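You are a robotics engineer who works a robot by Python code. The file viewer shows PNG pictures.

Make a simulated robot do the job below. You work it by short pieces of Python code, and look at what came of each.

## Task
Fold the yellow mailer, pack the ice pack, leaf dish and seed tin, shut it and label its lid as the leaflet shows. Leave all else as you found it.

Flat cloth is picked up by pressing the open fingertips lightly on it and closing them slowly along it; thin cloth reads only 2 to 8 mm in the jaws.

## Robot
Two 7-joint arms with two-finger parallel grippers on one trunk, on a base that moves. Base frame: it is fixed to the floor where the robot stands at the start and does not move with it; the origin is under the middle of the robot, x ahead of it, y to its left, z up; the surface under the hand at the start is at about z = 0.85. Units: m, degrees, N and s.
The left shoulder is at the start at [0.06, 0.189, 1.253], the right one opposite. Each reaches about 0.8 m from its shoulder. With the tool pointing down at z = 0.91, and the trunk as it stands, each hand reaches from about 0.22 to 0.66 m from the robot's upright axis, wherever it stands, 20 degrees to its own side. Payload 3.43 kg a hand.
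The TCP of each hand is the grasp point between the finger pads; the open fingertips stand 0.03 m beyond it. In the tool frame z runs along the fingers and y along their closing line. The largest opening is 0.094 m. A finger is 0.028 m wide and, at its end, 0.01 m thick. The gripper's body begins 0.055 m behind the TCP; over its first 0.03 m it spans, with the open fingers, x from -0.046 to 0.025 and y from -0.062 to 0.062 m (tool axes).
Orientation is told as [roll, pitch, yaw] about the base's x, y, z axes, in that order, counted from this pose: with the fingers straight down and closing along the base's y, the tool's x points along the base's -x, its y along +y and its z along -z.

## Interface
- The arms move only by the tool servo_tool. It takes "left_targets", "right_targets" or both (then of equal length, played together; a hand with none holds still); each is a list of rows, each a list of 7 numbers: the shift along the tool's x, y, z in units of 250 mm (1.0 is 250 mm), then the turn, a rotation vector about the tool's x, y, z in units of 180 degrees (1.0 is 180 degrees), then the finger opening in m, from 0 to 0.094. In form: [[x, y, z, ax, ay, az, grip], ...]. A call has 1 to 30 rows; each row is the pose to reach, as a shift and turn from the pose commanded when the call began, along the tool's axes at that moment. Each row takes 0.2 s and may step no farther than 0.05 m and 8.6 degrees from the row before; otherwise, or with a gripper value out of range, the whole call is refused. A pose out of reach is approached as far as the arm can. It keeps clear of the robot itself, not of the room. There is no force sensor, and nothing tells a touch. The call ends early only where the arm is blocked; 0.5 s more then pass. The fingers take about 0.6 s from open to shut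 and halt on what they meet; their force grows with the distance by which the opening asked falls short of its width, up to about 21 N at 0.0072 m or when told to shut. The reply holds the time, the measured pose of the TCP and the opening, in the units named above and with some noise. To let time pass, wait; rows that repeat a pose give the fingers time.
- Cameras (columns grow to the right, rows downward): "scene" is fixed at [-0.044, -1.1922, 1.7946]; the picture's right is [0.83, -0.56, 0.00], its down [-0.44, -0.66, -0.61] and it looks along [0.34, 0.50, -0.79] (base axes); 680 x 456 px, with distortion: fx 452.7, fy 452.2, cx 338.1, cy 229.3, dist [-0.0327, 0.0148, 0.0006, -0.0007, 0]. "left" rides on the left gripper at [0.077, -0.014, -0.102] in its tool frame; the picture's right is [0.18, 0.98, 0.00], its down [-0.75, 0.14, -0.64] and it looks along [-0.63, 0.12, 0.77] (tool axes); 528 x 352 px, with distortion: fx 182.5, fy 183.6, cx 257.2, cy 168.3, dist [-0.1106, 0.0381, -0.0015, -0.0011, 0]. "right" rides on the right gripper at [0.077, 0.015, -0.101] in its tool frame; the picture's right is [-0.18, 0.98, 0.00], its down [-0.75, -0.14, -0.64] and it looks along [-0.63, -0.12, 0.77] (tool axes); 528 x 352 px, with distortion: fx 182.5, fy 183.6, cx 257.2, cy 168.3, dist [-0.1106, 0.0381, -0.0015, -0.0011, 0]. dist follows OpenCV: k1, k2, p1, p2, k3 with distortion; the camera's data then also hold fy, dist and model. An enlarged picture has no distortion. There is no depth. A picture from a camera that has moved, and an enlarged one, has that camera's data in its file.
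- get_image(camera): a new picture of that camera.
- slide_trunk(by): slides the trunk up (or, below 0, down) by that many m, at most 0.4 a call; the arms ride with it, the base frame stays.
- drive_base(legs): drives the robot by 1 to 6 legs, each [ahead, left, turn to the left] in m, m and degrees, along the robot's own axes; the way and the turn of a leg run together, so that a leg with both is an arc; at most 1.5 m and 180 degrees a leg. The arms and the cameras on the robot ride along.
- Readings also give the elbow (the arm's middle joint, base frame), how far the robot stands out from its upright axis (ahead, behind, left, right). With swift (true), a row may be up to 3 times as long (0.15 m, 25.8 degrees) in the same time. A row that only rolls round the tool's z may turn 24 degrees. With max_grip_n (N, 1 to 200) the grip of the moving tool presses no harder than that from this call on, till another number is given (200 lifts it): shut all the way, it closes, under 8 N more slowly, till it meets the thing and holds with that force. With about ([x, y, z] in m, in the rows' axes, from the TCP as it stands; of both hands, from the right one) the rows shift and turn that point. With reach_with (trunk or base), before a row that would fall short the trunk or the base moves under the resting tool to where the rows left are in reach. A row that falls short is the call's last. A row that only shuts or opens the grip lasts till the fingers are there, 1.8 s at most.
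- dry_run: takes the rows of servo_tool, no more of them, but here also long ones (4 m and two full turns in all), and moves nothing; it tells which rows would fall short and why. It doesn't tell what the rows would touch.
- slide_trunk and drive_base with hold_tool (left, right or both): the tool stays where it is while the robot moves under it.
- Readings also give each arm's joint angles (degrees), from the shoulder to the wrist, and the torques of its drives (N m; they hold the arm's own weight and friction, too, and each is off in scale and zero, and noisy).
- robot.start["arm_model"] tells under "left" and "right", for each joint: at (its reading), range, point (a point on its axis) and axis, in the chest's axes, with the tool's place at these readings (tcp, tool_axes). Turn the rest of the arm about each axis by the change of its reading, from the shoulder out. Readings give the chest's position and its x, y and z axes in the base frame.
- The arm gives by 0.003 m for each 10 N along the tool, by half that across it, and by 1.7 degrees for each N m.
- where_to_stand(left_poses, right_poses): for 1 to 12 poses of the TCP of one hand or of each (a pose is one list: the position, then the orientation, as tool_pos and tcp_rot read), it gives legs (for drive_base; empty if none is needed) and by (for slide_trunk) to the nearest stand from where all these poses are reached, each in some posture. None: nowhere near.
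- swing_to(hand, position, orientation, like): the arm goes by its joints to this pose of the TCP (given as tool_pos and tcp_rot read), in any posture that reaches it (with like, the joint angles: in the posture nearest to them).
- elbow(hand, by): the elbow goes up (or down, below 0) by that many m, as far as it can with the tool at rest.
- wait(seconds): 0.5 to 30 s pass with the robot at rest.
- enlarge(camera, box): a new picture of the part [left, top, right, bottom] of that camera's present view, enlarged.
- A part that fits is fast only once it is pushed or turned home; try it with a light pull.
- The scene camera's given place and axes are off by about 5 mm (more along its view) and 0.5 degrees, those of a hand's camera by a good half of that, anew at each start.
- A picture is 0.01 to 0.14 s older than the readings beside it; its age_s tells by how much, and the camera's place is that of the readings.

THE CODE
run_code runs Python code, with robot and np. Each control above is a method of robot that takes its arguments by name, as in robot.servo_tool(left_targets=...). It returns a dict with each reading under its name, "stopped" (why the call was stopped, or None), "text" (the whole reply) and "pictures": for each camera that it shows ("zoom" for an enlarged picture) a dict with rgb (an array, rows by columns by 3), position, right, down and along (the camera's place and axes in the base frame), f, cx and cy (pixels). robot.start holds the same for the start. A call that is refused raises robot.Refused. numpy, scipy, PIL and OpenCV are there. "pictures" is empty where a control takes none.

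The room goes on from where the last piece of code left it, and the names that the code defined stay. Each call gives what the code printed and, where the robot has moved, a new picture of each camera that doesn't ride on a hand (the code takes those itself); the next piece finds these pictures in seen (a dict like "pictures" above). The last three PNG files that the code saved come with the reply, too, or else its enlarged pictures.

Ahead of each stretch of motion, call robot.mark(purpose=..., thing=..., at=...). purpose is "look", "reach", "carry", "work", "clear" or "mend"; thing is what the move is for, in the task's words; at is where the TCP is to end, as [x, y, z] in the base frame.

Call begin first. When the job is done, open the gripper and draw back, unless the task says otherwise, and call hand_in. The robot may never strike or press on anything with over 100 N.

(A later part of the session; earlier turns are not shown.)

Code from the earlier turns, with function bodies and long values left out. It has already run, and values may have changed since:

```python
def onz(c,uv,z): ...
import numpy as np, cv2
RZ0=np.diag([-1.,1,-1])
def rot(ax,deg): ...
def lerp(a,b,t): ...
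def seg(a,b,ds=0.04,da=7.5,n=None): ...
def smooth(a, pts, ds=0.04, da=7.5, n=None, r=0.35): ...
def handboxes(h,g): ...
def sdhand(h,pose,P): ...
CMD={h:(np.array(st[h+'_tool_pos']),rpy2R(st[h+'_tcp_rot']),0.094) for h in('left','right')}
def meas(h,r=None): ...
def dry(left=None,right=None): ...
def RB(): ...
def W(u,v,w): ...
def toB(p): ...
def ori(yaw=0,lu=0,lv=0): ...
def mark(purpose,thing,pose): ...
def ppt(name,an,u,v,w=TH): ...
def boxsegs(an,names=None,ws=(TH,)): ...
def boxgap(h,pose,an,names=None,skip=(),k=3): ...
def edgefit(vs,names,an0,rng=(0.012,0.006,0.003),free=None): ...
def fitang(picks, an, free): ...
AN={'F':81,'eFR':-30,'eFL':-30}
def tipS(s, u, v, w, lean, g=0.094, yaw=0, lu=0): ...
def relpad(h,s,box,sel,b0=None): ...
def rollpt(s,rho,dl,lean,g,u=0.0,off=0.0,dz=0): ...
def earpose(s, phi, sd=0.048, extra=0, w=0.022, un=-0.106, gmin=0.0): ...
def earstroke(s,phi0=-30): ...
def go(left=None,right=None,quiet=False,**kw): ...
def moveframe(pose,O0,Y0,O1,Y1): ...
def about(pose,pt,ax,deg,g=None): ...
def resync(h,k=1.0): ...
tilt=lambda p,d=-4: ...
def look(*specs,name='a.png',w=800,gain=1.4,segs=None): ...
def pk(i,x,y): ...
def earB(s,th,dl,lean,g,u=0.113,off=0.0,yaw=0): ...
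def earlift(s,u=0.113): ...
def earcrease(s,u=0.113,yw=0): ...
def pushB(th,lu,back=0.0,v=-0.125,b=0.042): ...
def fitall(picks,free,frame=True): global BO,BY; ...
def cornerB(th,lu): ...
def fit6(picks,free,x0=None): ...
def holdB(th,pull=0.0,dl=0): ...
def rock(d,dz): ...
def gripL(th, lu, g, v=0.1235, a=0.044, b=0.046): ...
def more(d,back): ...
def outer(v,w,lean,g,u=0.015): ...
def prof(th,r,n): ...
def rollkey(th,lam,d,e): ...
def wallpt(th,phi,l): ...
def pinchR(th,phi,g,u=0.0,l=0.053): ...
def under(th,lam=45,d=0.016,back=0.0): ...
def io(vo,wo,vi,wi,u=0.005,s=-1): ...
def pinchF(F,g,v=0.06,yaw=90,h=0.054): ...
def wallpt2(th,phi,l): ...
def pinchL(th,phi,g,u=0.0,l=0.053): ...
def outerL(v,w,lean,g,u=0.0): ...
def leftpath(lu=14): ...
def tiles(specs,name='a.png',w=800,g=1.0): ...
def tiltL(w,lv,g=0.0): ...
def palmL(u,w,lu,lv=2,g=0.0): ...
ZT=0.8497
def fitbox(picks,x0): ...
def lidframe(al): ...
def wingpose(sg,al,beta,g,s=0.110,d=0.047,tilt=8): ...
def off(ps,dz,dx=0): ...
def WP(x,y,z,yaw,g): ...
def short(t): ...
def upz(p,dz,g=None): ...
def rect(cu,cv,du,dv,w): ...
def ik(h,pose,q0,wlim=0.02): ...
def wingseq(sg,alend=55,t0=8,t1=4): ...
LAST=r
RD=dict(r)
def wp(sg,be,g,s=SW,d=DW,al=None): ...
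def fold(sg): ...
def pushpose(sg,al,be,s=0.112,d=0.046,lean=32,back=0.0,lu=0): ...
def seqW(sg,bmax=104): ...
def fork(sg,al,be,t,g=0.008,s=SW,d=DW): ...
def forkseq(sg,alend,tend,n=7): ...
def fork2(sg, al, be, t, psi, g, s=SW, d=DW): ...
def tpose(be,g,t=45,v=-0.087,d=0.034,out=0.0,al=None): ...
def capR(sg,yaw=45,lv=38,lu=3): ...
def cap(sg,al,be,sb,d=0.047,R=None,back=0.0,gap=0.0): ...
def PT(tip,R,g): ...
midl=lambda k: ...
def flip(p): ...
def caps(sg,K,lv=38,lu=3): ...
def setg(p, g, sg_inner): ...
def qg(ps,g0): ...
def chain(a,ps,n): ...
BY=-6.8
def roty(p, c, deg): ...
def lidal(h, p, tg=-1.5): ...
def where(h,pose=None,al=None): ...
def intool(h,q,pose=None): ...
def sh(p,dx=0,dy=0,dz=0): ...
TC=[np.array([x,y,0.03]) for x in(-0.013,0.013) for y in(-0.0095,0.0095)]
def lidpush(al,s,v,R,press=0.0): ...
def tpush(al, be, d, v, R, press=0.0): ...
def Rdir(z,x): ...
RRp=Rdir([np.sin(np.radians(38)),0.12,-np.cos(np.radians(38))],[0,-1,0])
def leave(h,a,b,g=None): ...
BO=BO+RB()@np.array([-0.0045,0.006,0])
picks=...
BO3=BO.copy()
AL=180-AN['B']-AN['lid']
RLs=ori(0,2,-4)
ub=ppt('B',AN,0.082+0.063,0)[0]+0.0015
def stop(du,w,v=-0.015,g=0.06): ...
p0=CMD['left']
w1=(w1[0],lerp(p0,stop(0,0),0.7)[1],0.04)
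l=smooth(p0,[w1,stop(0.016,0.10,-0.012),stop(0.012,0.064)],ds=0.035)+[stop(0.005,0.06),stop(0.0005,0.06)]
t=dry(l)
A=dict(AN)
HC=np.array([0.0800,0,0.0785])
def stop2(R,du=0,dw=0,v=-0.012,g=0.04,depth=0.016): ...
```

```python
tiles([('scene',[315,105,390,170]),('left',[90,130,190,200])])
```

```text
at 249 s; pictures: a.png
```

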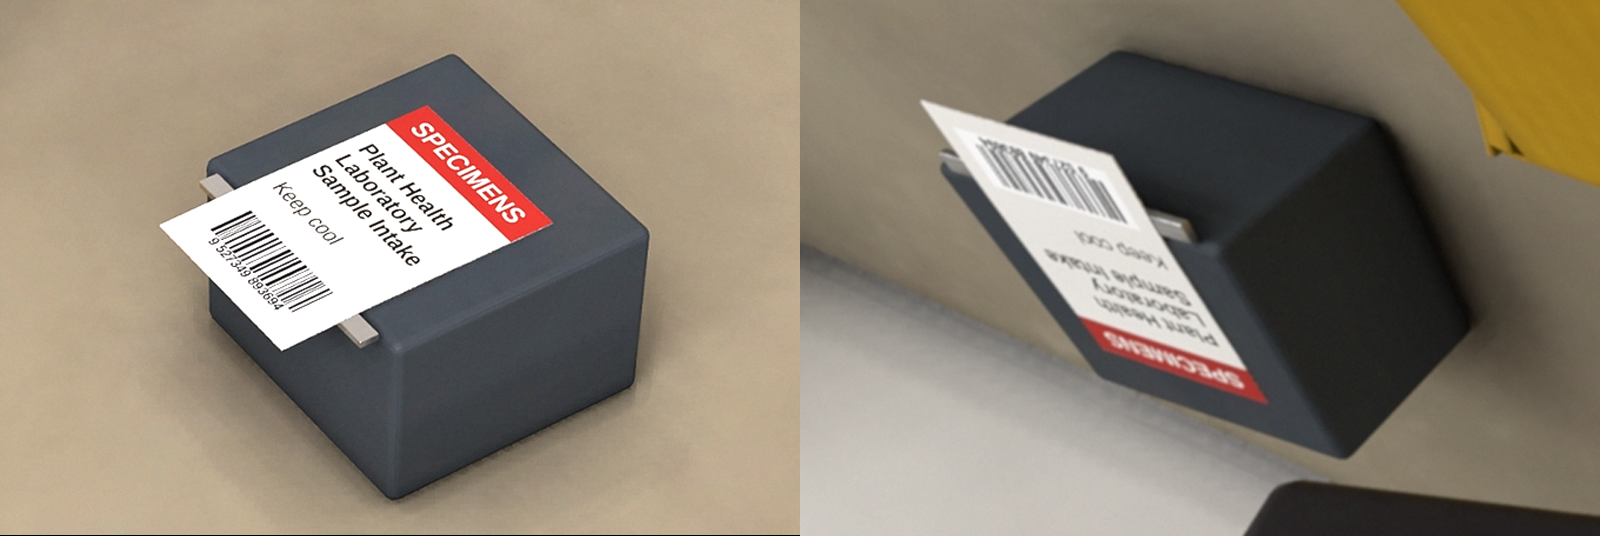

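View /workdir/runs/start0/leaf.png

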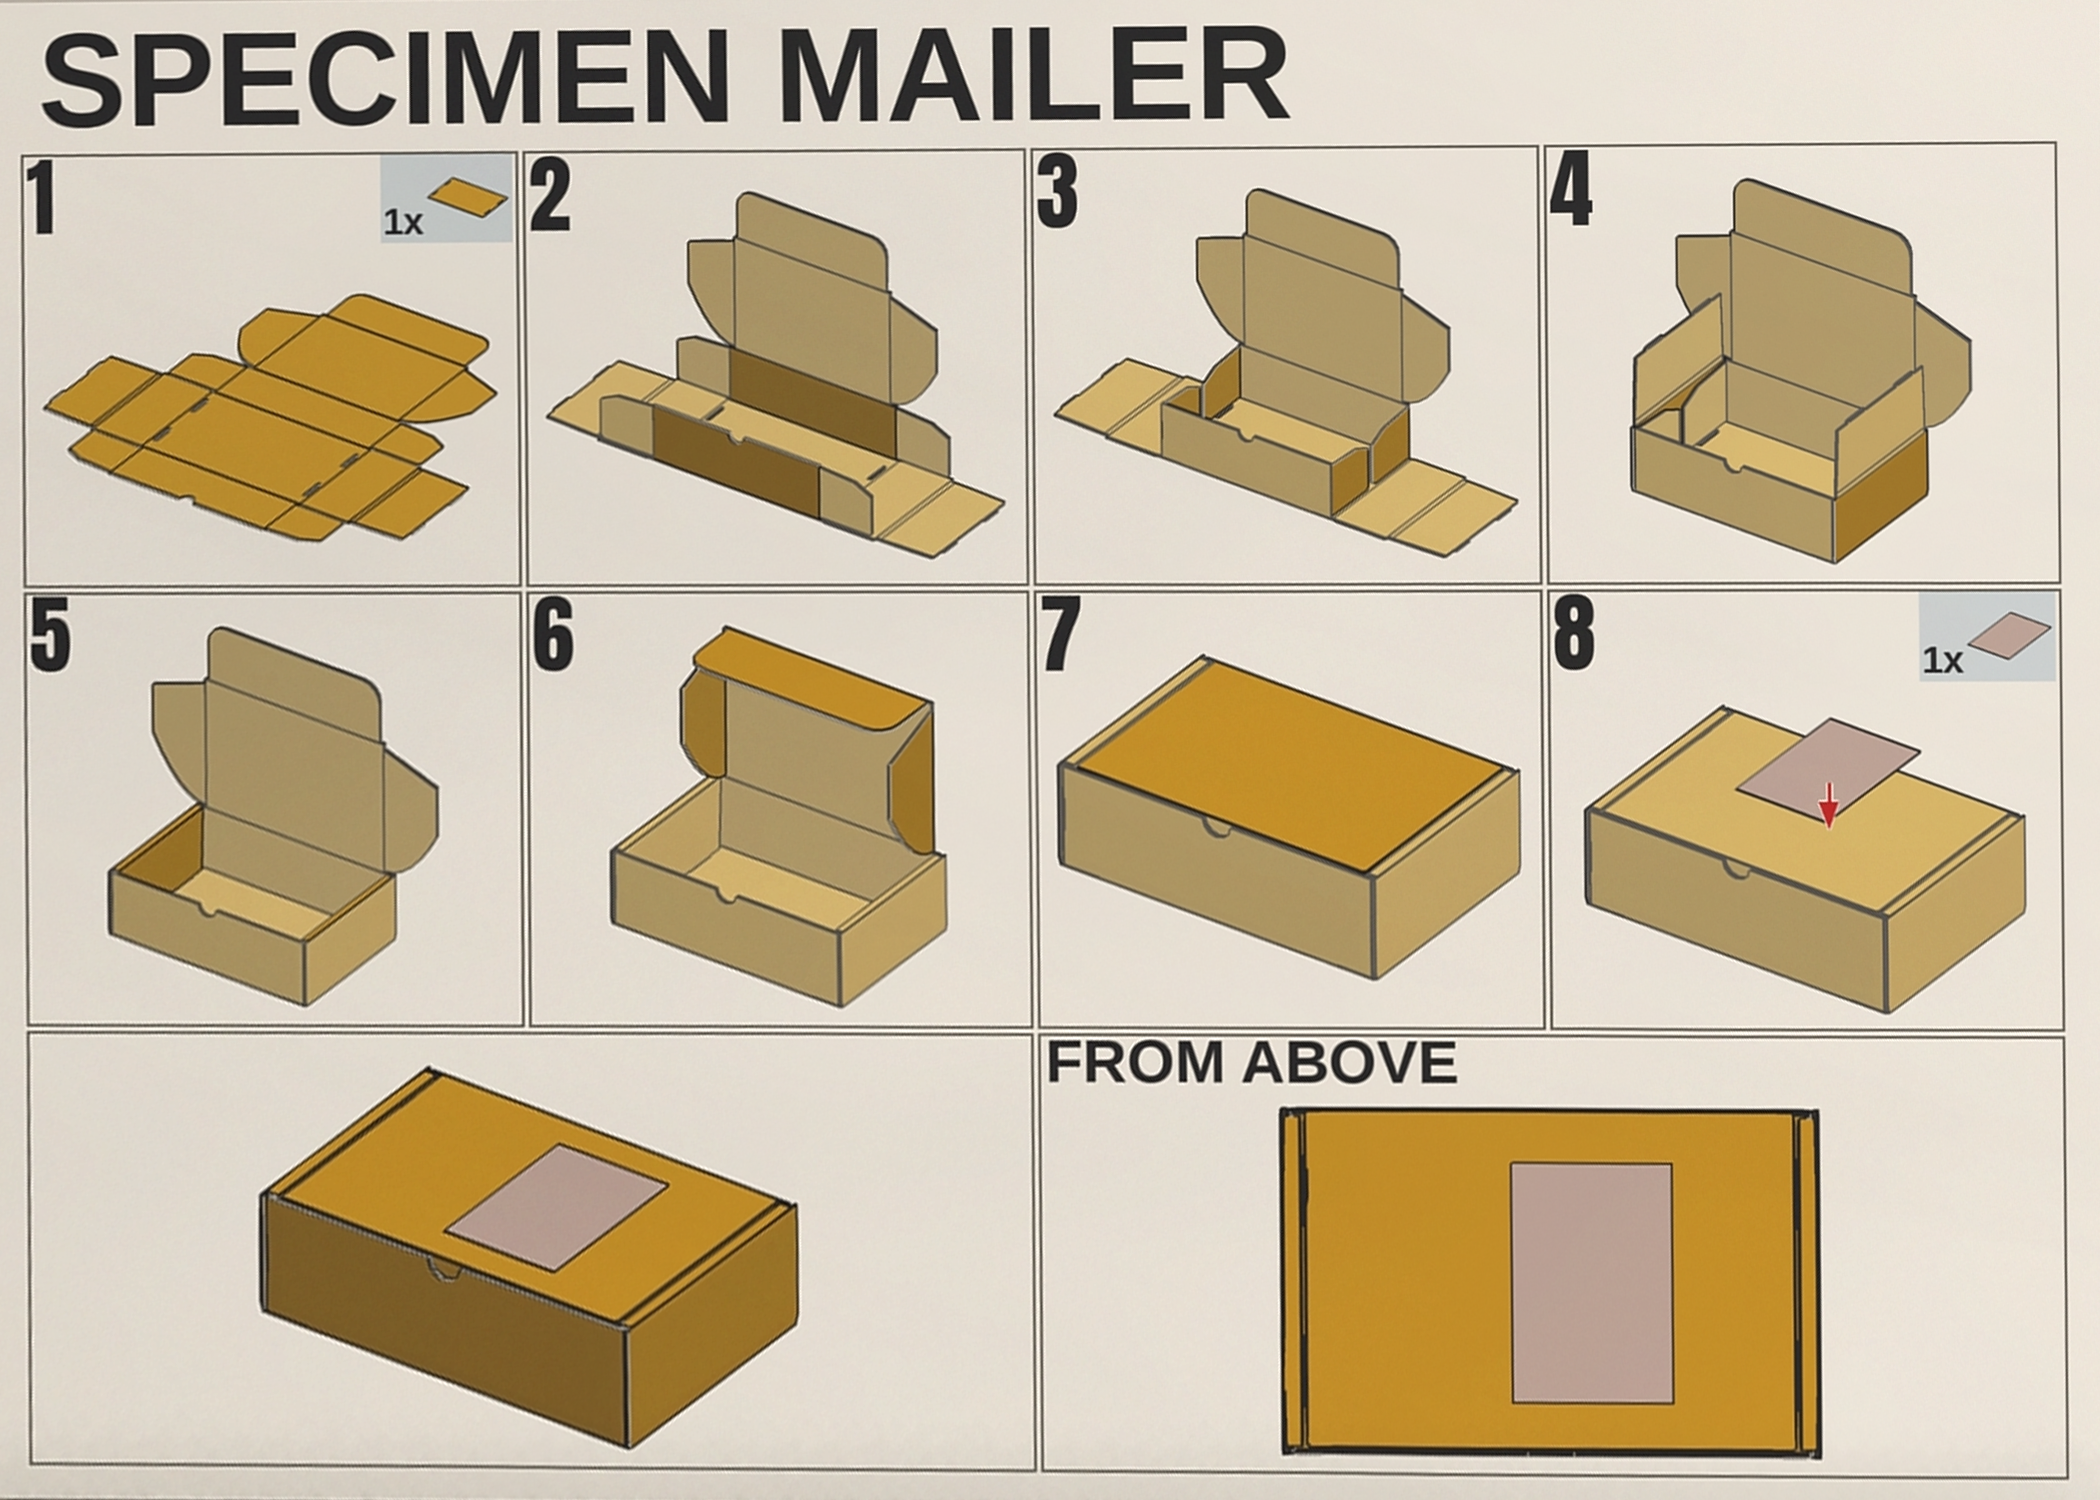

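```python
def ray(c,uv):
    a=onz(c,uv,0.0).ravel(); o=np.array(c['position']); d=a-o; return o,d/np.linalg.norm(d)
def tri(*obs):
    M=np.zeros((3,3)); b=np.zeros(3); rs=[ray(*o) for o in obs]
    for o,d in rs: P_=np.eye(3)-np.outer(d,d); M+=P_; b+=P_@o
    x=np.linalg.solve(M,b); return x,[round(np.linalg.norm(np.cross(x-o,d))*1000,1) for o,d in rs]
LAB={}
for n,a,b in(('nl',(160,225),(1113,152)),('nr',(281,350),(921,100)),('fl',(427,105),(1268,402)),('fr',(553,224),(1104,351))):
    x,e=tri(pk(0,*a),pk(1,*b)); LAB[n]=x; print(n,x.round(4),e, onz(*pk(0,*a),0.92).round(4))
print('bar',tri(pk(0,201,181),pk(1,1187,222)), 'base',onz(*pk(0,393,499),ZT),onz(*pk(0,635,385),ZT),onz(*pk(0,210,318),ZT))
def Rh(yaw,pitch,side=-1):
    # horizontal tool, heading yaw (deg, left +), pitch down; camera to the right (side=-1)
    z=rot('z',yaw)@np.array([np.cos(np.radians(pitch)),0,-np.sin(np.radians(pitch))]); x=rot('z',yaw)@np.array([0,side,0.]); return np.c_[x,np.cross(z,x),z]
pick=(np.array([0.505,-0.375,0.92])-Rh(0,0)[:,2]*0.03,Rh(0,0),0.02)
place=(W(-0.04,-0.0195,0.096)-Rh(BY,6)[:,2]*0.03,Rh(BY,6),0.0)
for dz in(0.05,0.1,0.15,0.2):
  for dx in(0,-0.06):
    R=ori(0,8,-10); ps=[stop2(R,-0.02,0.08),stop2(R,0.02,0.04),stop2(R,0.014,0),stop2(R)]
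    rr=[CMD['right'],tpush(33,85,0.05,-0.017,RRp),tpush(22,108,0.046,-0.017,RRp),sh(pick,-0.15,0.05,0.05),sh(pick,-0.05),pick,sh(pick,-0.03,0,0.06),sh(place,0,0,0.04),place,sh(place,-0.05)]
    print(dz,dx,'L',short(dry([sh(p,dx,0,dz) for p in ps]))[:110],'| R',short(dry(None,[sh(p,dx,0,dz) for p in rr]))[:200])
```

```text
nl [ 0.4765 -0.3391  0.9226] [np.float64(1.6), np.float64(1.6)] [[ 0.4798 -0.3352  0.92  ]]
nr [ 0.4766 -0.4148  0.9231] [np.float64(1.0), np.float64(1.0)] [[ 0.4796 -0.4113  0.92  ]]
fl [ 0.5904 -0.3392  0.924 ] [np.float64(1.0), np.float64(1.0)] [[ 0.5945 -0.3343  0.92  ]]
fr [ 0.5909 -0.4149  0.9241] [np.float64(0.2), np.float64(0.2)] [[ 0.5941 -0.4111  0.92  ]]
bar (array([ 0.50158102, -0.32675119,  0.92166918]), [np.float64(1.6), np.float64(1.6)]) base [[ 0.51246781 -0.43358355  0.8497    ]] [[ 0.61875106 -0.43488398  0.8497    ]] [[ 0.50996659 -0.31921686  0.8497    ]]
0.05 0 L left hand would fall short: row 2, 3, 4 (row 2: joint 6 at its end (1 is at the shoulder); short by 0.058 m an | R right hand would fall short: row 6 (row 6: the arm would meet the robot's body; short by 0.01 m and 0.0 degrees; another posture of the arm reaches the last pose; with re
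0.05 -0.06 L ok | R ok
0.1 0 L left hand would fall short: row 1, 2, 3, 4 (row 1: joint 6 at its end (1 is at the shoulder); short by 0.008 m | R ok
0.1 -0.06 L ok | R ok
0.15 0 L left hand would fall short: row 1, 2, 3, 4 (row 1: joint 6 at its end (1 is at the shoulder); short by 0.02 m  | R ok
0.15 -0.06 L ok | R right hand would fall short: row 10 (row 10: the arm would meet the robot's body; short by 0.01 m and 0.0 degrees; the last pose is in reach with the trunk moved by 0.05 
0.2 0 L left hand would fall short: row 1, 2, 3, 4 (row 1: joint 6 at its end (1 is at the shoulder); short by 0.042 m | R ok
0.2 -0.06 L left hand would fall short: row 2 (row 2: joint 6 at its end (1 is at the shoulder); short by 0.009 m and 0.0  | R right hand would fall short: row 10 (row 10: the arm would meet the robot's body; short by 0.025 m and 0.0 degrees; the last pose is in reach with the trunk moved by -0.1
at 249 s; pictures: scene
```

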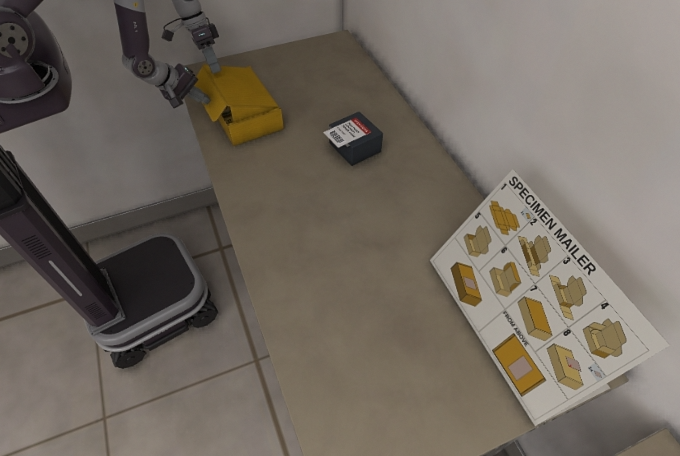

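```python
rr=[CMD['right'],tpush(33,85,0.05,-0.017,RRp),tpush(22,108,0.046,-0.017,RRp),sh(pick,-0.15,0.05,0.05),sh(pick,-0.05),pick,sh(pick,-0.03,0,0.06),sh(place,0,0,0.04),place,sh(place,-0.05)]
for dz,dx,dy in((0,-0.07,0),(0,-0.1,0),(0,-0.06,0.06),(0,-0.04,0.1),(0.1,0,0),(0.12,0,0)):
    out=[]
    for lu,lv in((8,-5),(8,-15),(13,-8),(16,-5)):
        R=ori(0,lu,lv); ps=[stop2(R,-0.03,0.06),stop2(R,0.014,0.03),stop2(R,0.01,0),stop2(R)]
        out.append(short(dry([sh(p,dx,dy,dz) for p in ps]))[:42].replace('left hand would fall short: ',''))
    print(dz,dx,dy,'L',out,'| R',short(dry(None,[sh(p,dx,dy,dz) for p in rr]))[:150])
```

```text
0 -0.07 0 L ['ok', 'ok', 'ok', 'row 1 (row 1: '] | R right hand would fall short: row 6, 10 (row 6: the arm would meet the robot's body; short by 0.019 m and 0.0 degrees; the last pose is in reach with t
0 -0.1 0 L ['row 1 (row 1: ', 'ok', 'ok', 'row 1, 2 (row '] | R right hand would fall short: row 10 (row 10: the arm would meet the robot's body; short by 0.037 m and 0.0 degrees; the last pose is in reach with the
0 -0.06 0.06 L ['ok', 'ok', 'ok', 'ok'] | R right hand would fall short: row 10 (row 10: the arm would meet the robot's body; short by 0.035 m and 0.0 degrees; the last pose is in reach with the
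0 -0.04 0.1 L ['ok', 'ok', 'ok', 'ok'] | R right hand would fall short: row 10 (row 10: the arm would meet the robot's body; short by 0.03 m and 0.0 degrees; the last pose is in reach with the 
0.1 0 0 L ['row 1, 2, 3, 4', 'row 2, 3, 4 (r', 'row 2, 3, 4 (r', 'row 2, 3 (row '] | R ok
0.12 0 0 L ['row 1, 2, 3, 4', 'row 2, 3, 4 (r', 'row 2, 3, 4 (r', 'row 2, 3 (row '] | R ok
at 249 s; pictures: scene
```

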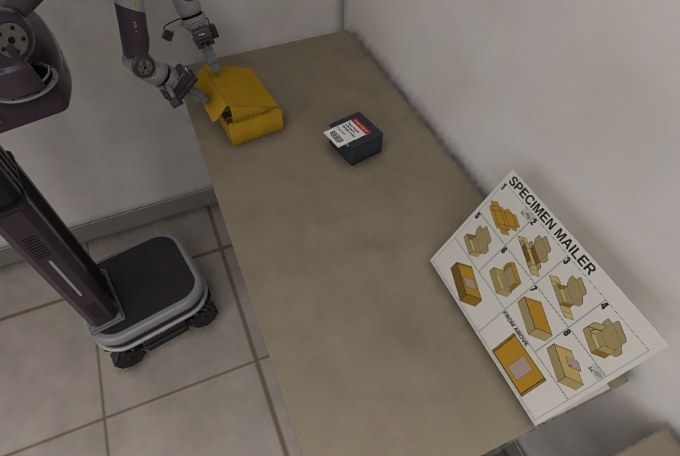

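```python
R=ori(0,8,-12); ps=[stop2(R,-0.03,0.06),stop2(R,0.014,0.03),stop2(R,0.01,0),stop2(R)]
print(dry([sh(p,-0.07) for p in ps]))
mark('reach','back wall of the yellow mailer',ps[-1])
C0={h:CMD[h] for h in CMD}; M0={h:meas(h) for h in CMD}
r=robot.drive_base(legs=[[0.07,0,0]],hold_tool='right'); LAST.update(r)
if isinstance(RD,dict) and 'left_tool_pos' in RD: RD.update(r)
print(r['stopped'],r['robot x, y, heading'])
for h in CMD:
    m=meas(h); print(h,((m[0]-M0[h][0])*1000).round(1),((m[0]-C0[h][0])*1000).round(1), np.degrees(np.arccos(np.clip((np.trace(m[1].T@C0[h][1])-1)/2,-1,1))).round(2))
look(('scene',[185,45,295,155]),('scene',[195,65,265,135]),('left',[40,0,460,200]),('right',[160,0,420,200]),segs=boxsegs(AN,['lid','T','F','oR']))
```

```text
every row is in reach
None [-0.1282, -0.0007, 0.2]
left [69.2 -0.2  0.2] [68.6 -0.5 -0.9] 0.1
right [ 0.7  0.3 -1. ] [ 0.1  0.7 -0.4] 0.54
at 251 s; pictures: scene, a.png
```

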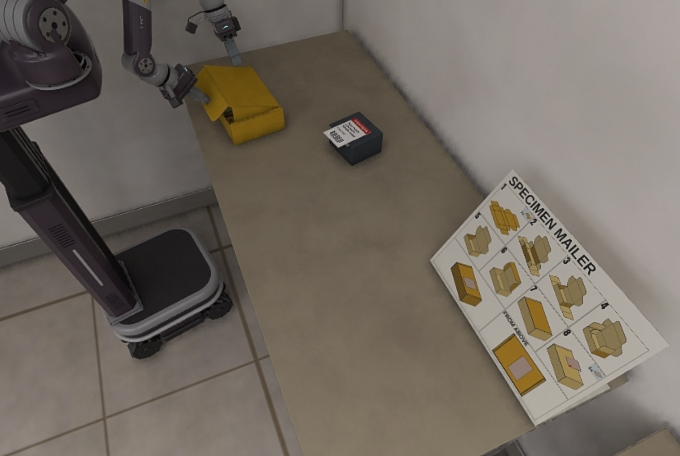

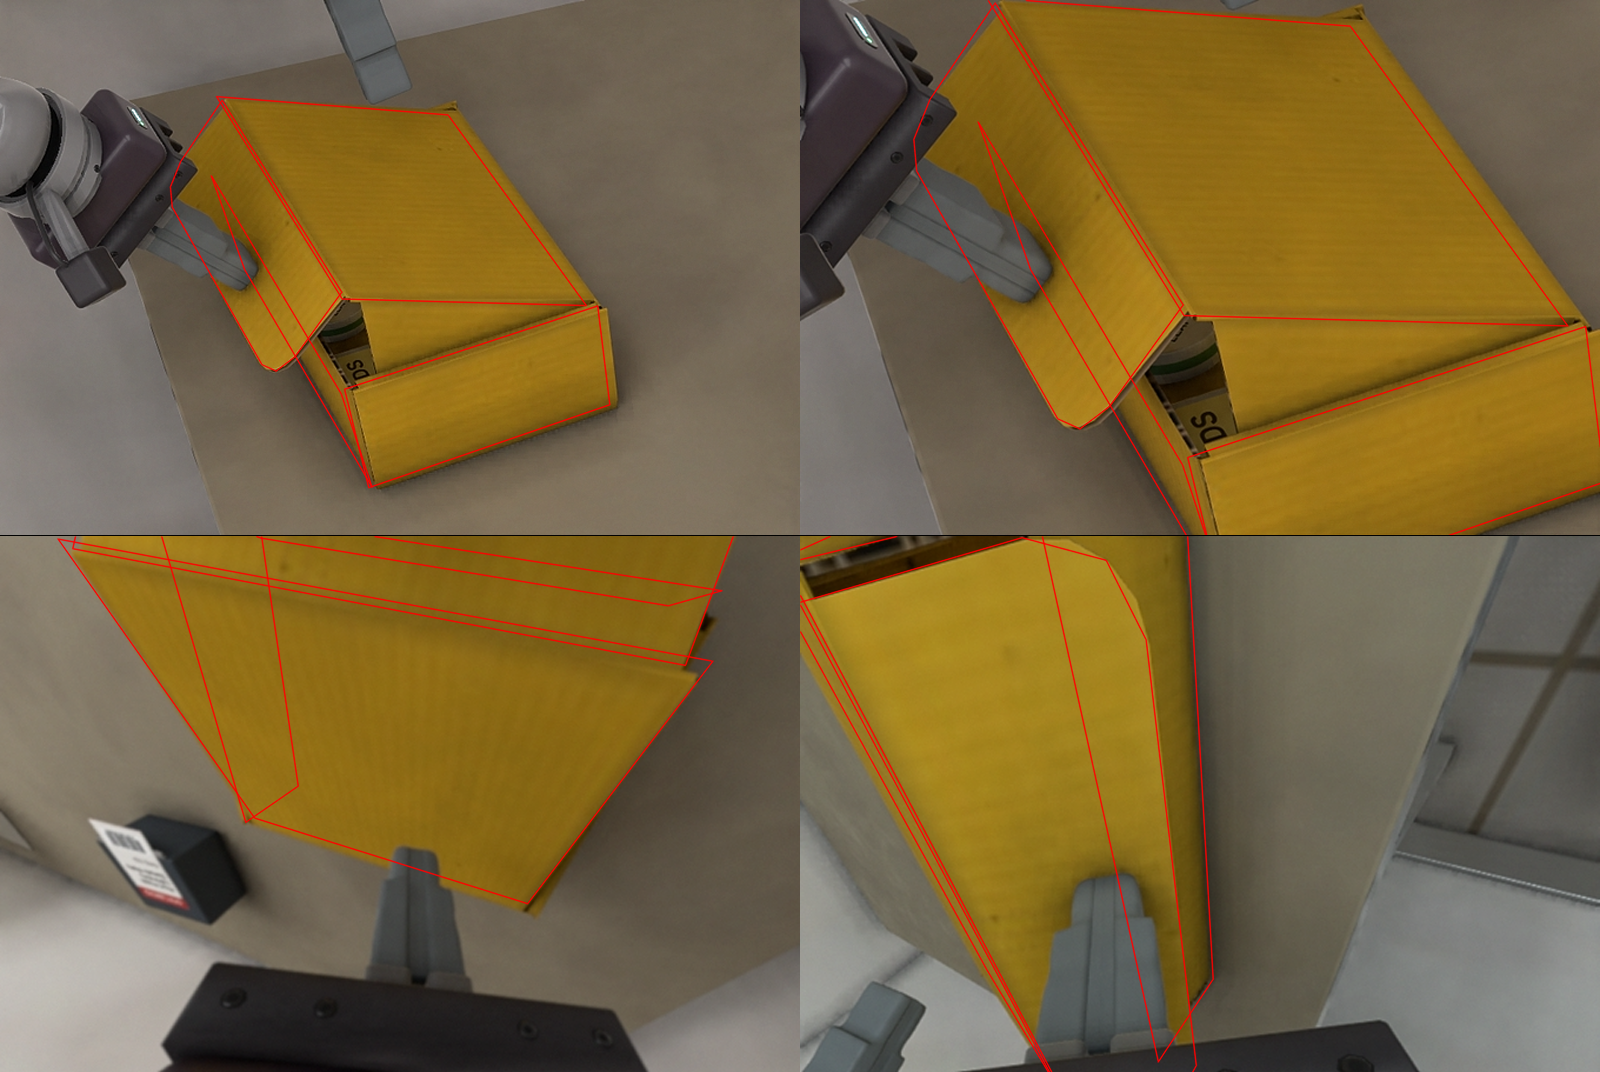

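```python
CMD['left']=sh(CMD['left'],0.0692,-0.0002,0)
BO=BO+RB()@np.array([0.004,-0.001,0]); AN['lid']+=1.3; AN['T']-=3; AL=180-AN['B']-AN['lid']
HC=np.array([0.0808,0,0.0785]); RLs=ori(0,7,-12)
e=stop2(RLs,g=0.045,v=-0.014)
l=smooth(CMD['left'],[stop2(RLs,-0.012,0.075,0.005,0.03),stop2(RLs,0.016,0.035,-0.012,0.045),stop2(RLs,0.011,0.002,-0.014,0.045)],ds=0.03)+[stop2(RLs,0.004,0,-0.014,0.045),e]
A=dict(AN); A['lid']=180-A['B']-34; A['T']=100
t=dry(l); print(len(l),t,[boxgap('left',p,AN,['lid','B','T'],k=1)[0][0] for p in l],boxgap('left',e,A,['lid','T'],k=2))
print([ (k,round(v,1)) for k,v in zip(('camlid',),(sdhand('left',e,np.array([W(*ppt('lid',A,s,v)) for s in np.linspace(0.22,0.317,10) for v in np.linspace(-0.1,0.1,11)]))[0].min()*1000,))] if 0 else '')
if t.startswith('every'):
    mark('reach','back wall of the yellow mailer',e)
    r=go(l)
    look(('scene',[185,45,295,155]),('scene',[245,55,305,115]),('left',None),('right',[160,0,420,200]),segs=boxsegs(AN,['lid','T','F','oR']))
```

```text
9 left hand would fall short: row 7 (row 7: the arm is stretched; short by 0.014 m and 0.0 degrees; another posture of the arm reaches the last pose; with reach_with the robot looks for a place from which the rows are in reach) [36.7, 38.7, 39.7, 32.6, 19.7, 15.9, 12.2, 5.0, 1.0] [(1.5, 'lid', 'f+b'), (26.9, 'T', 'cam')]
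at 251 s; pictures: scene
```

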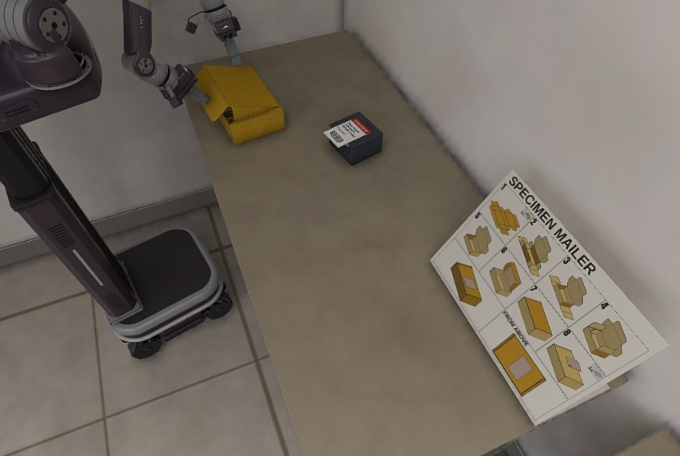

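```python
def campts(h,p,A):
    p_,R,g=p; lo,hi=handboxes(h,g)['cam']; Hh,es,en=lidframe(180-A['B']-A['lid'])
    return min(-(toB(p_+R@np.array([x,y,z]))-Hh)@en for x in(lo[0],hi[0]) for y in(lo[1],hi[1]) for z in(lo[2],hi[2]))
for lu,lv in((8,-8),(10,-8),(10,-12),(12,-8)):
    RLs=ori(0,lu,lv); S_=lambda du,dw,v=-0.012,g=0.04: stop2(RLs,du,dw,v,g,0.013)
    e=S_(0,0)
    l=smooth(CMD['left'],[S_(-0.012,0.07,0.005,0.03),S_(0.010,0.032),S_(0.008,0.004)],ds=0.03)+[S_(0.003,0),e]
    t=dry(l); print(lu,lv,len(l),t[:90],[boxgap('left',p,AN,['lid','B','T'],k=1)[0][0] for p in l],round(campts('left',e,A),4))
    if t.startswith('every'): break
if t.startswith('every'):
    mark('reach','back wall of the yellow mailer',e)
    r=go(l)
    look(('scene',[185,45,295,155]),('scene',[245,55,305,115]),('left',None),('right',[160,0,420,200]),segs=boxsegs(AN,['lid','T','F','oR']))
```

```text
8 -8 9 left hand would fall short: row 3, 4 (row 3: the arm would meet the other arm; short by 0. [36.7, 38.4, 40.2, 35.9, 20.6, 12.2, 9.5, 4.0, 1.0] 0.013
10 -8 9 left hand would fall short: row 3, 4 (row 3: the arm would meet the other arm; short by 0. [36.6, 38.3, 40.1, 35.7, 20.6, 12.8, 9.6, 4.0, 1.0] 0.0078
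10 -12 9 every row is in reach [36.4, 37.4, 38.2, 32.8, 18.0, 12.8, 9.6, 4.0, 1.0] 0.0054
STOPPED t: 253.1
left_tool_pos: [0.4108, -0.0226, 1.0196]
left_tcp_rot: [-15.0, -8.8, -6.3]
left_finger_gap: 0.0322
left_joint angles: [-19.0, 58.8, 25.6, 60.6, 29.9, 26.2, -14.4]
left_joint torques: [0.64, -15.11, -11.35, -3.68, 0.14, -0.04, 0.15]
left_elbow: [0.2111, 0.0925, 1.417]
right_tool_pos: [0.233, -0.058, 0.9781]
right_tcp_rot: [-38.6, -5.0, 87.8]
right_finger_gap: 0.0
right_joint angles: [-35.0, 64.5, 23.2, 119.5, 21.1, -63.6, -66.6]
right_joint torques: [0.22, -11.32, -5.26, 0.18, 0.03, -0.76, 0.04]
right_elbow: [0.1813, -0.015, 1.3942]
left joints allow a turn about the tool's z of: [160.0, -190.0]
trunk travel left (down, up): [-0.927, 0.063]
robot x, y, heading: [-0.1283, -0.0007, 0.2]
stands out: [0.581, 0.244, 0.272, 0.28]
chest position: [-0.1286, 0.0002, 1.3539]
chest axes: [[1.0, 0.0, -0.0016], [0.0, 1.0, -0.0003], [0.0016, 0.0003, 1.0]]
stopped in row 4 (left hand): the arm was blocked (arm near the other arm); the commanded pose is now the measured one
t 253.1 stopped stopped in row 4 (left hand): the arm was blocked (arm near the other arm); the commanded pose is now the measured one
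  left [ 0.4108 -0.0226  1.0196] [-15.0, -8.8, -6.3] gap 0.0322 | meas-cmd mm [-0.   0.  -0.6] deg 0.0 
     q [-19.0, 58.8, 25.6, 60.6, 29.9, 26.2, -14.4] tau [0.64, -15.11, -11.35, -3.68, 0.14, -0.04, 0.15]
  right [ 0.233  -0.058   0.9781] [-38.6, -5.0, 87.8] gap 0.0 | meas-cmd mm [ 0.3  0.4 -0.3] deg 0.0 
     q [-35.0, 64.5, 23.2, 119.5, 21.1, -63.6, -66.6] tau [0.22, -11.32, -5.26, 0.18, 0.03, -0.76, 0.04]
at 253 s; pictures: scene, a.png
```

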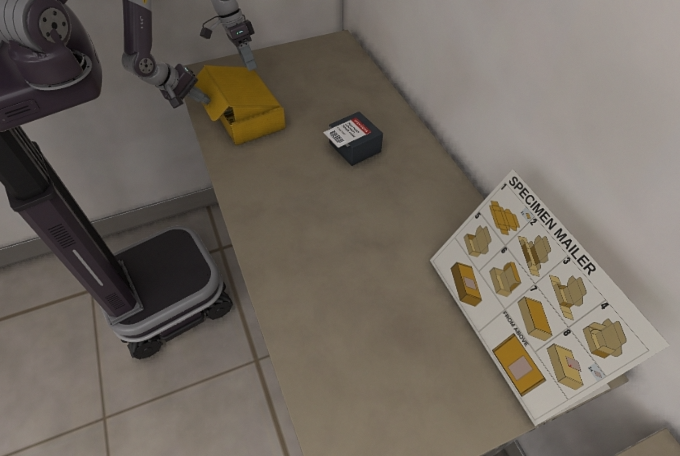

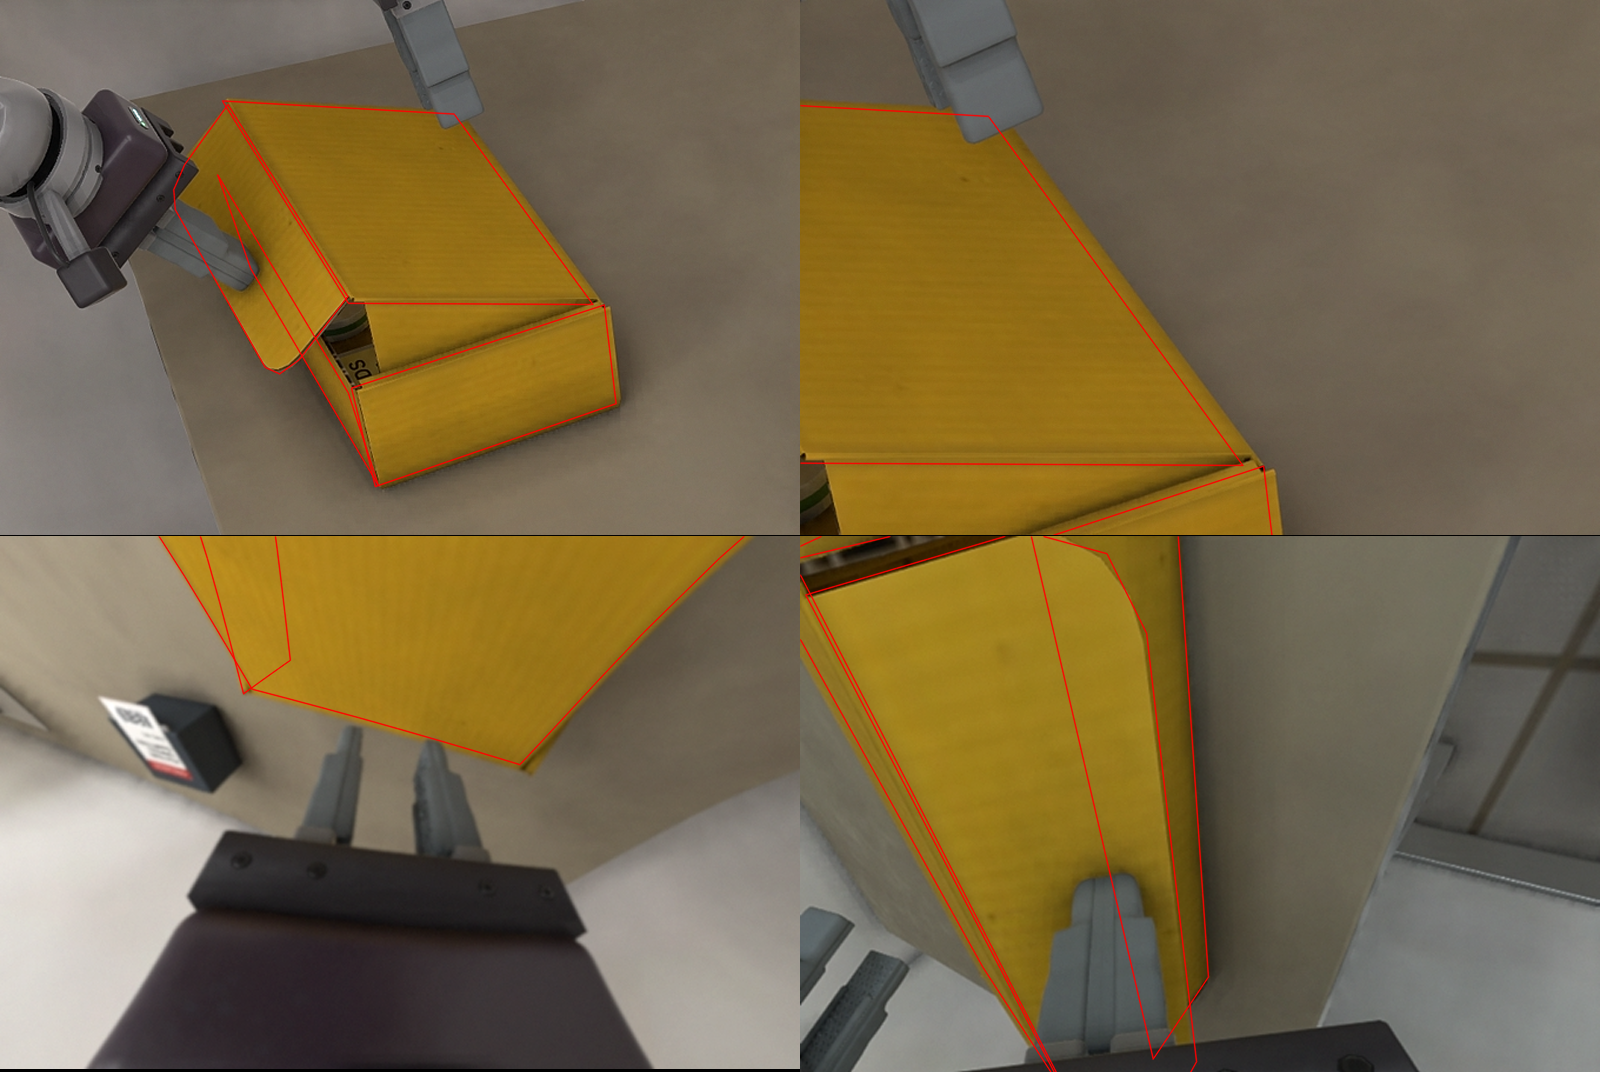

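```python
mark('mend','room between the elbows',CMD['right'])
M0=meas('right')
r=robot.elbow(hand='right',by=-0.04); LAST.update(r)
print(r['text'])
print((meas('right')[0]-M0[0])*1000)
```

```text
t: 253.6
left_tool_pos: [0.4111, -0.0227, 1.0194]
left_tcp_rot: [-15.0, -8.7, -6.3]
left_finger_gap: 0.0322
left_joint angles: [-19.0, 58.8, 25.6, 60.5, 29.8, 26.2, -14.4]
left_joint torques: [0.48, -15.9, -10.88, -3.4, 0.24, -0.11, 0.1]
left_elbow: [0.2111, 0.0925, 1.417]
right_tool_pos: [0.2331, -0.058, 0.978]
right_tcp_rot: [-38.5, -5.1, 87.8]
right_finger_gap: 0.0
right_joint angles: [-35.1, 64.5, 23.2, 119.5, 21.0, -63.6, -66.6]
right_joint torques: [0.28, -11.58, -5.53, 0.36, 0.14, -0.96, 0.04]
right_elbow: [0.1813, -0.015, 1.3942]
right hand out of reach, approached as far as the arm can: row 1
trunk travel left (down, up): [-0.927, 0.063]
robot x, y, heading: [-0.1283, -0.0007, 0.2]
stands out: [0.582, 0.244, 0.272, 0.28]
chest position: [-0.1287, 0.0003, 1.3546]
chest axes: [[1.0, 0.0, -0.0018], [0.0, 1.0, -0.0001], [0.0018, 0.0001, 1.0]]
[ 0.1  0.  -0.1]
at 254 s; pictures: scene
```

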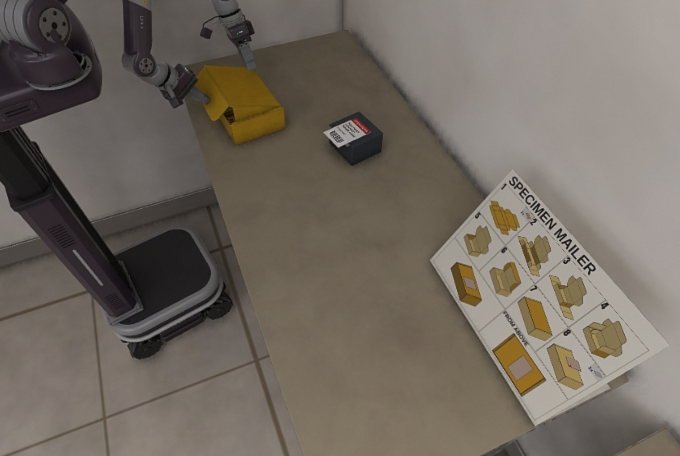

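```python
BO=BO+RB()@np.array([0.0018,0,0]); AN['lid']+=0.6; AN['T']-=1.5; AL=180-AN['B']-AN['lid']
RR2=Rdir([np.sin(np.radians(40)),0.40,-np.cos(np.radians(40))],[0,-1,0])
def tcontact(p,al,be):
    H,es,en=lidframe(al); b=np.radians(be); ed=es*np.cos(b)+en*np.sin(b); ni=-es*np.sin(b)+en*np.cos(b); rd=H+es*0.1587
    return [(round((toB(p[0]+p[1]@t)-rd)@ed,4),round((toB(p[0]+p[1]@t)-rd)@ni,4),round(toB(p[0]+p[1]@t)[1],4)) for t in TC]
print(AL,AN['T'],tcontact(CMD['right'],AL,AN['T']))
cc=np.array([0.013,0,0.03]); p=CMD['right']; r0=(p[0]+p[1]@cc-RR2@cc,RR2,0.0)
print(tcontact(r0,AL,AN['T']))
for lu,lv in((8,-16),(8,-20),(10,-16)):
    RLs=ori(0,lu,lv); S_=lambda du,dw,v=-0.016,g=0.04: stop2(RLs,du,dw,v,g,0.013)
    e=S_(0,0)
    l=smooth(CMD['left'],[S_(0.008,0.04,-0.005),S_(0.008,0.004)],ds=0.025)+[S_(0.003,0),e]
    r_=seg(CMD['right'],r0,n=4); r_=r_+[r0]*(len(l)-4)
    more=[tpush(a,b,d,-0.017,RR2) for a,b,d in((22,74,0.048),(28,82,0.048),(33,90,0.048),(32,108,0.048),(22,106,0.046))]
    print(lu,lv,len(l),dry(l,r_+more)[:160],[boxgap('left',p,AN,['lid','B','T'],k=1)[0][0] for p in l],round(campts('left',e,A),4))
```

```text
19.900000000000006 60.099999999999994 [(np.float64(0.0387), np.float64(-0.0064), np.float64(-0.003)), (np.float64(0.0577), np.float64(-0.007), np.float64(-0.0028)), (np.float64(0.0391), np.float64(-0.0037), np.float64(-0.0289)), (np.float64(0.0581), np.float64(-0.0043), np.float64(-0.0287))]
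[(np.float64(0.039), np.float64(-0.0136), np.float64(-0.0046)), (np.float64(0.058), np.float64(-0.0137), np.float64(-0.0046)), (np.float64(0.0391), np.float64(-0.004), np.float64(-0.0288)), (np.float64(0.0581), np.float64(-0.0041), np.float64(-0.0288))]
8 -16 8 every row is in reach [32.2, 25.8, 19.4, 13.0, 11.0, 9.5, 4.0, 1.0] 0.0075
8 -20 8 every row is in reach [31.8, 24.5, 17.3, 12.0, 11.0, 9.5, 4.0, 1.0] 0.0041
10 -16 8 every row is in reach [32.3, 25.9, 19.5, 13.8, 11.5, 9.6, 4.0, 1.0] 0.0025
at 254 s; pictures: scene
```

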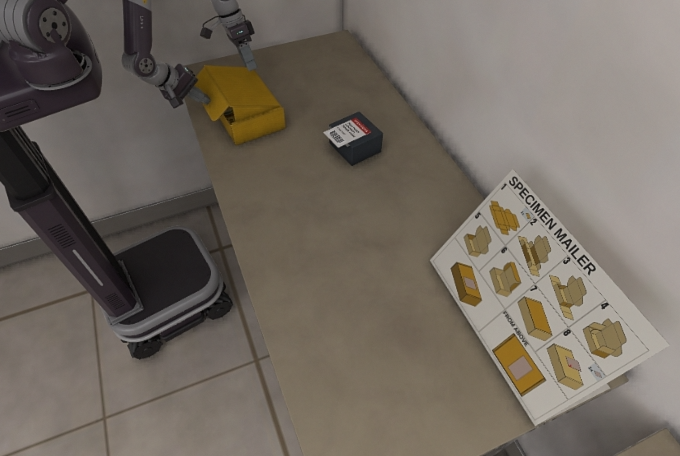

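```python
for lu,lv in((6,-16),(7,-16),(8,-16)):
    RLs=ori(0,lu,lv); S_=lambda du,dw,v=-0.016,g=0.04: stop2(RLs,du,dw,v,g,0.013)
    e=S_(0,0)
    l=smooth(CMD['left'],[S_(0.008,0.04,-0.005),S_(0.008,0.004)],ds=0.025)+[S_(0.003,0),e]
    r_=seg(CMD['right'],r0,n=3); r_=r_+[r0]*(len(l)-3)
    t=dry(l,r_); print(lu,t[:100],campts('left',e,A))
    if t.startswith('every'): break
mark('reach','back wall of the yellow mailer',e)
r=go(l,r_)
print(LAST['left_elbow'],LAST['right_elbow'])
look(('scene',[185,45,295,155]),('scene',[245,55,305,115]),('left',None),('right',[160,0,420,200]),segs=boxsegs(AN,['lid','T','F','oR']))
```

```text
6 left hand would fall short: row 6 (row 6: joint 6 at its end (1 is at the shoulder); short by 0.005  0.012507292090606801
7 every row is in reach 0.010001288267363592
t 255.8 stopped None
  left [ 0.4579 -0.0702  0.9356] [-15.9, -7.0, -5.6] gap 0.039 | meas-cmd mm [ 1.5 -1.7 -2. ] deg 0.2 
     q [-21.6, 100.8, -2.8, 28.7, 19.5, 43.7, 1.9] tau [0.57, -15.76, -11.01, -3.87, 0.22, 0.33, 0.11]
  right [ 0.2302 -0.068   0.9776] [-42.0, -16.6, 98.8] gap 0.0 | meas-cmd mm [ 0.  -1.  -1.4] deg 0.2 
     q [-18.6, 66.6, 28.3, 119.1, -5.6, -78.5, -70.6] tau [0.09, -11.43, -4.94, 0.6, 0.0, -1.19, 0.07]
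[0.2183, 0.0741, 1.268] [0.214, -0.0917, 1.3704]
at 256 s; pictures: scene, a.png
```

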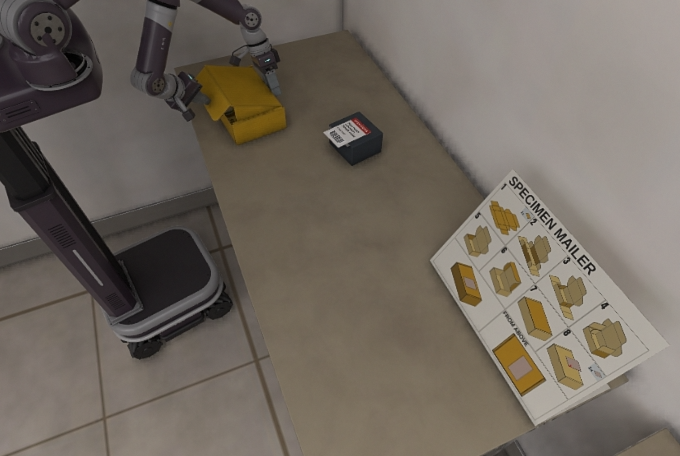

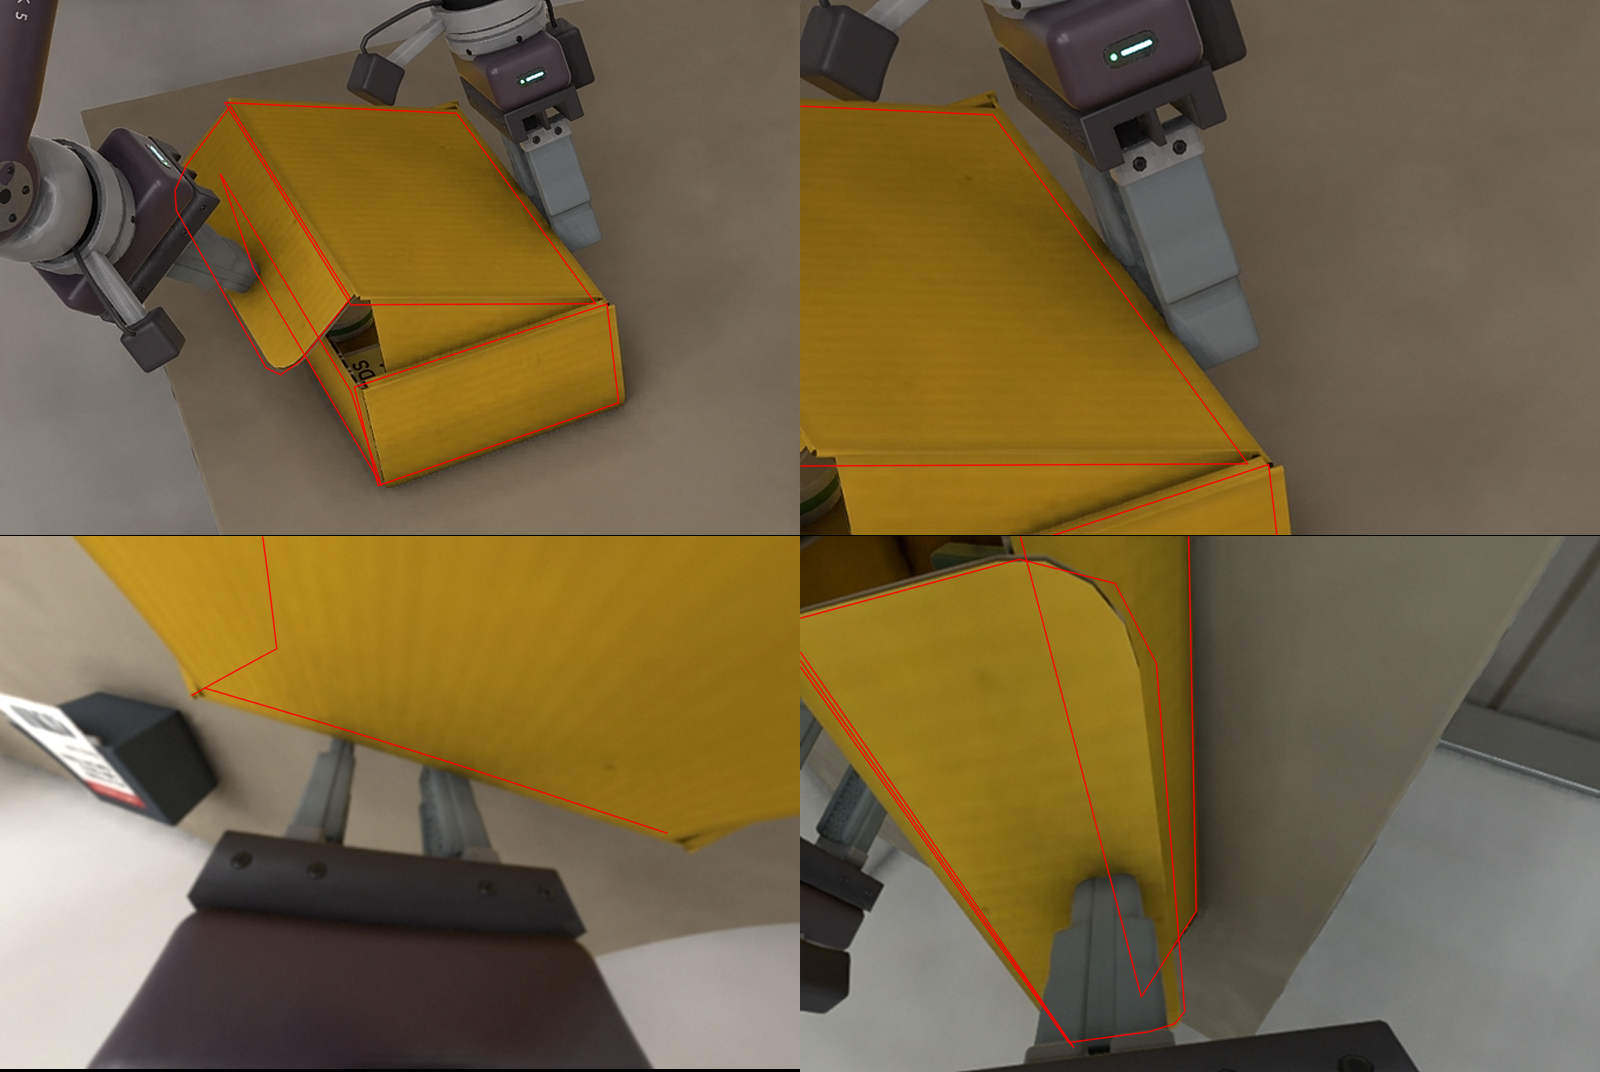

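```python
tiles([('scene',[215,90,295,150]),('scene',[190,50,270,110]),('right',[140,0,400,190]),('left',[80,20,500,230])])
```

```text
at 256 s; pictures: a.png
```

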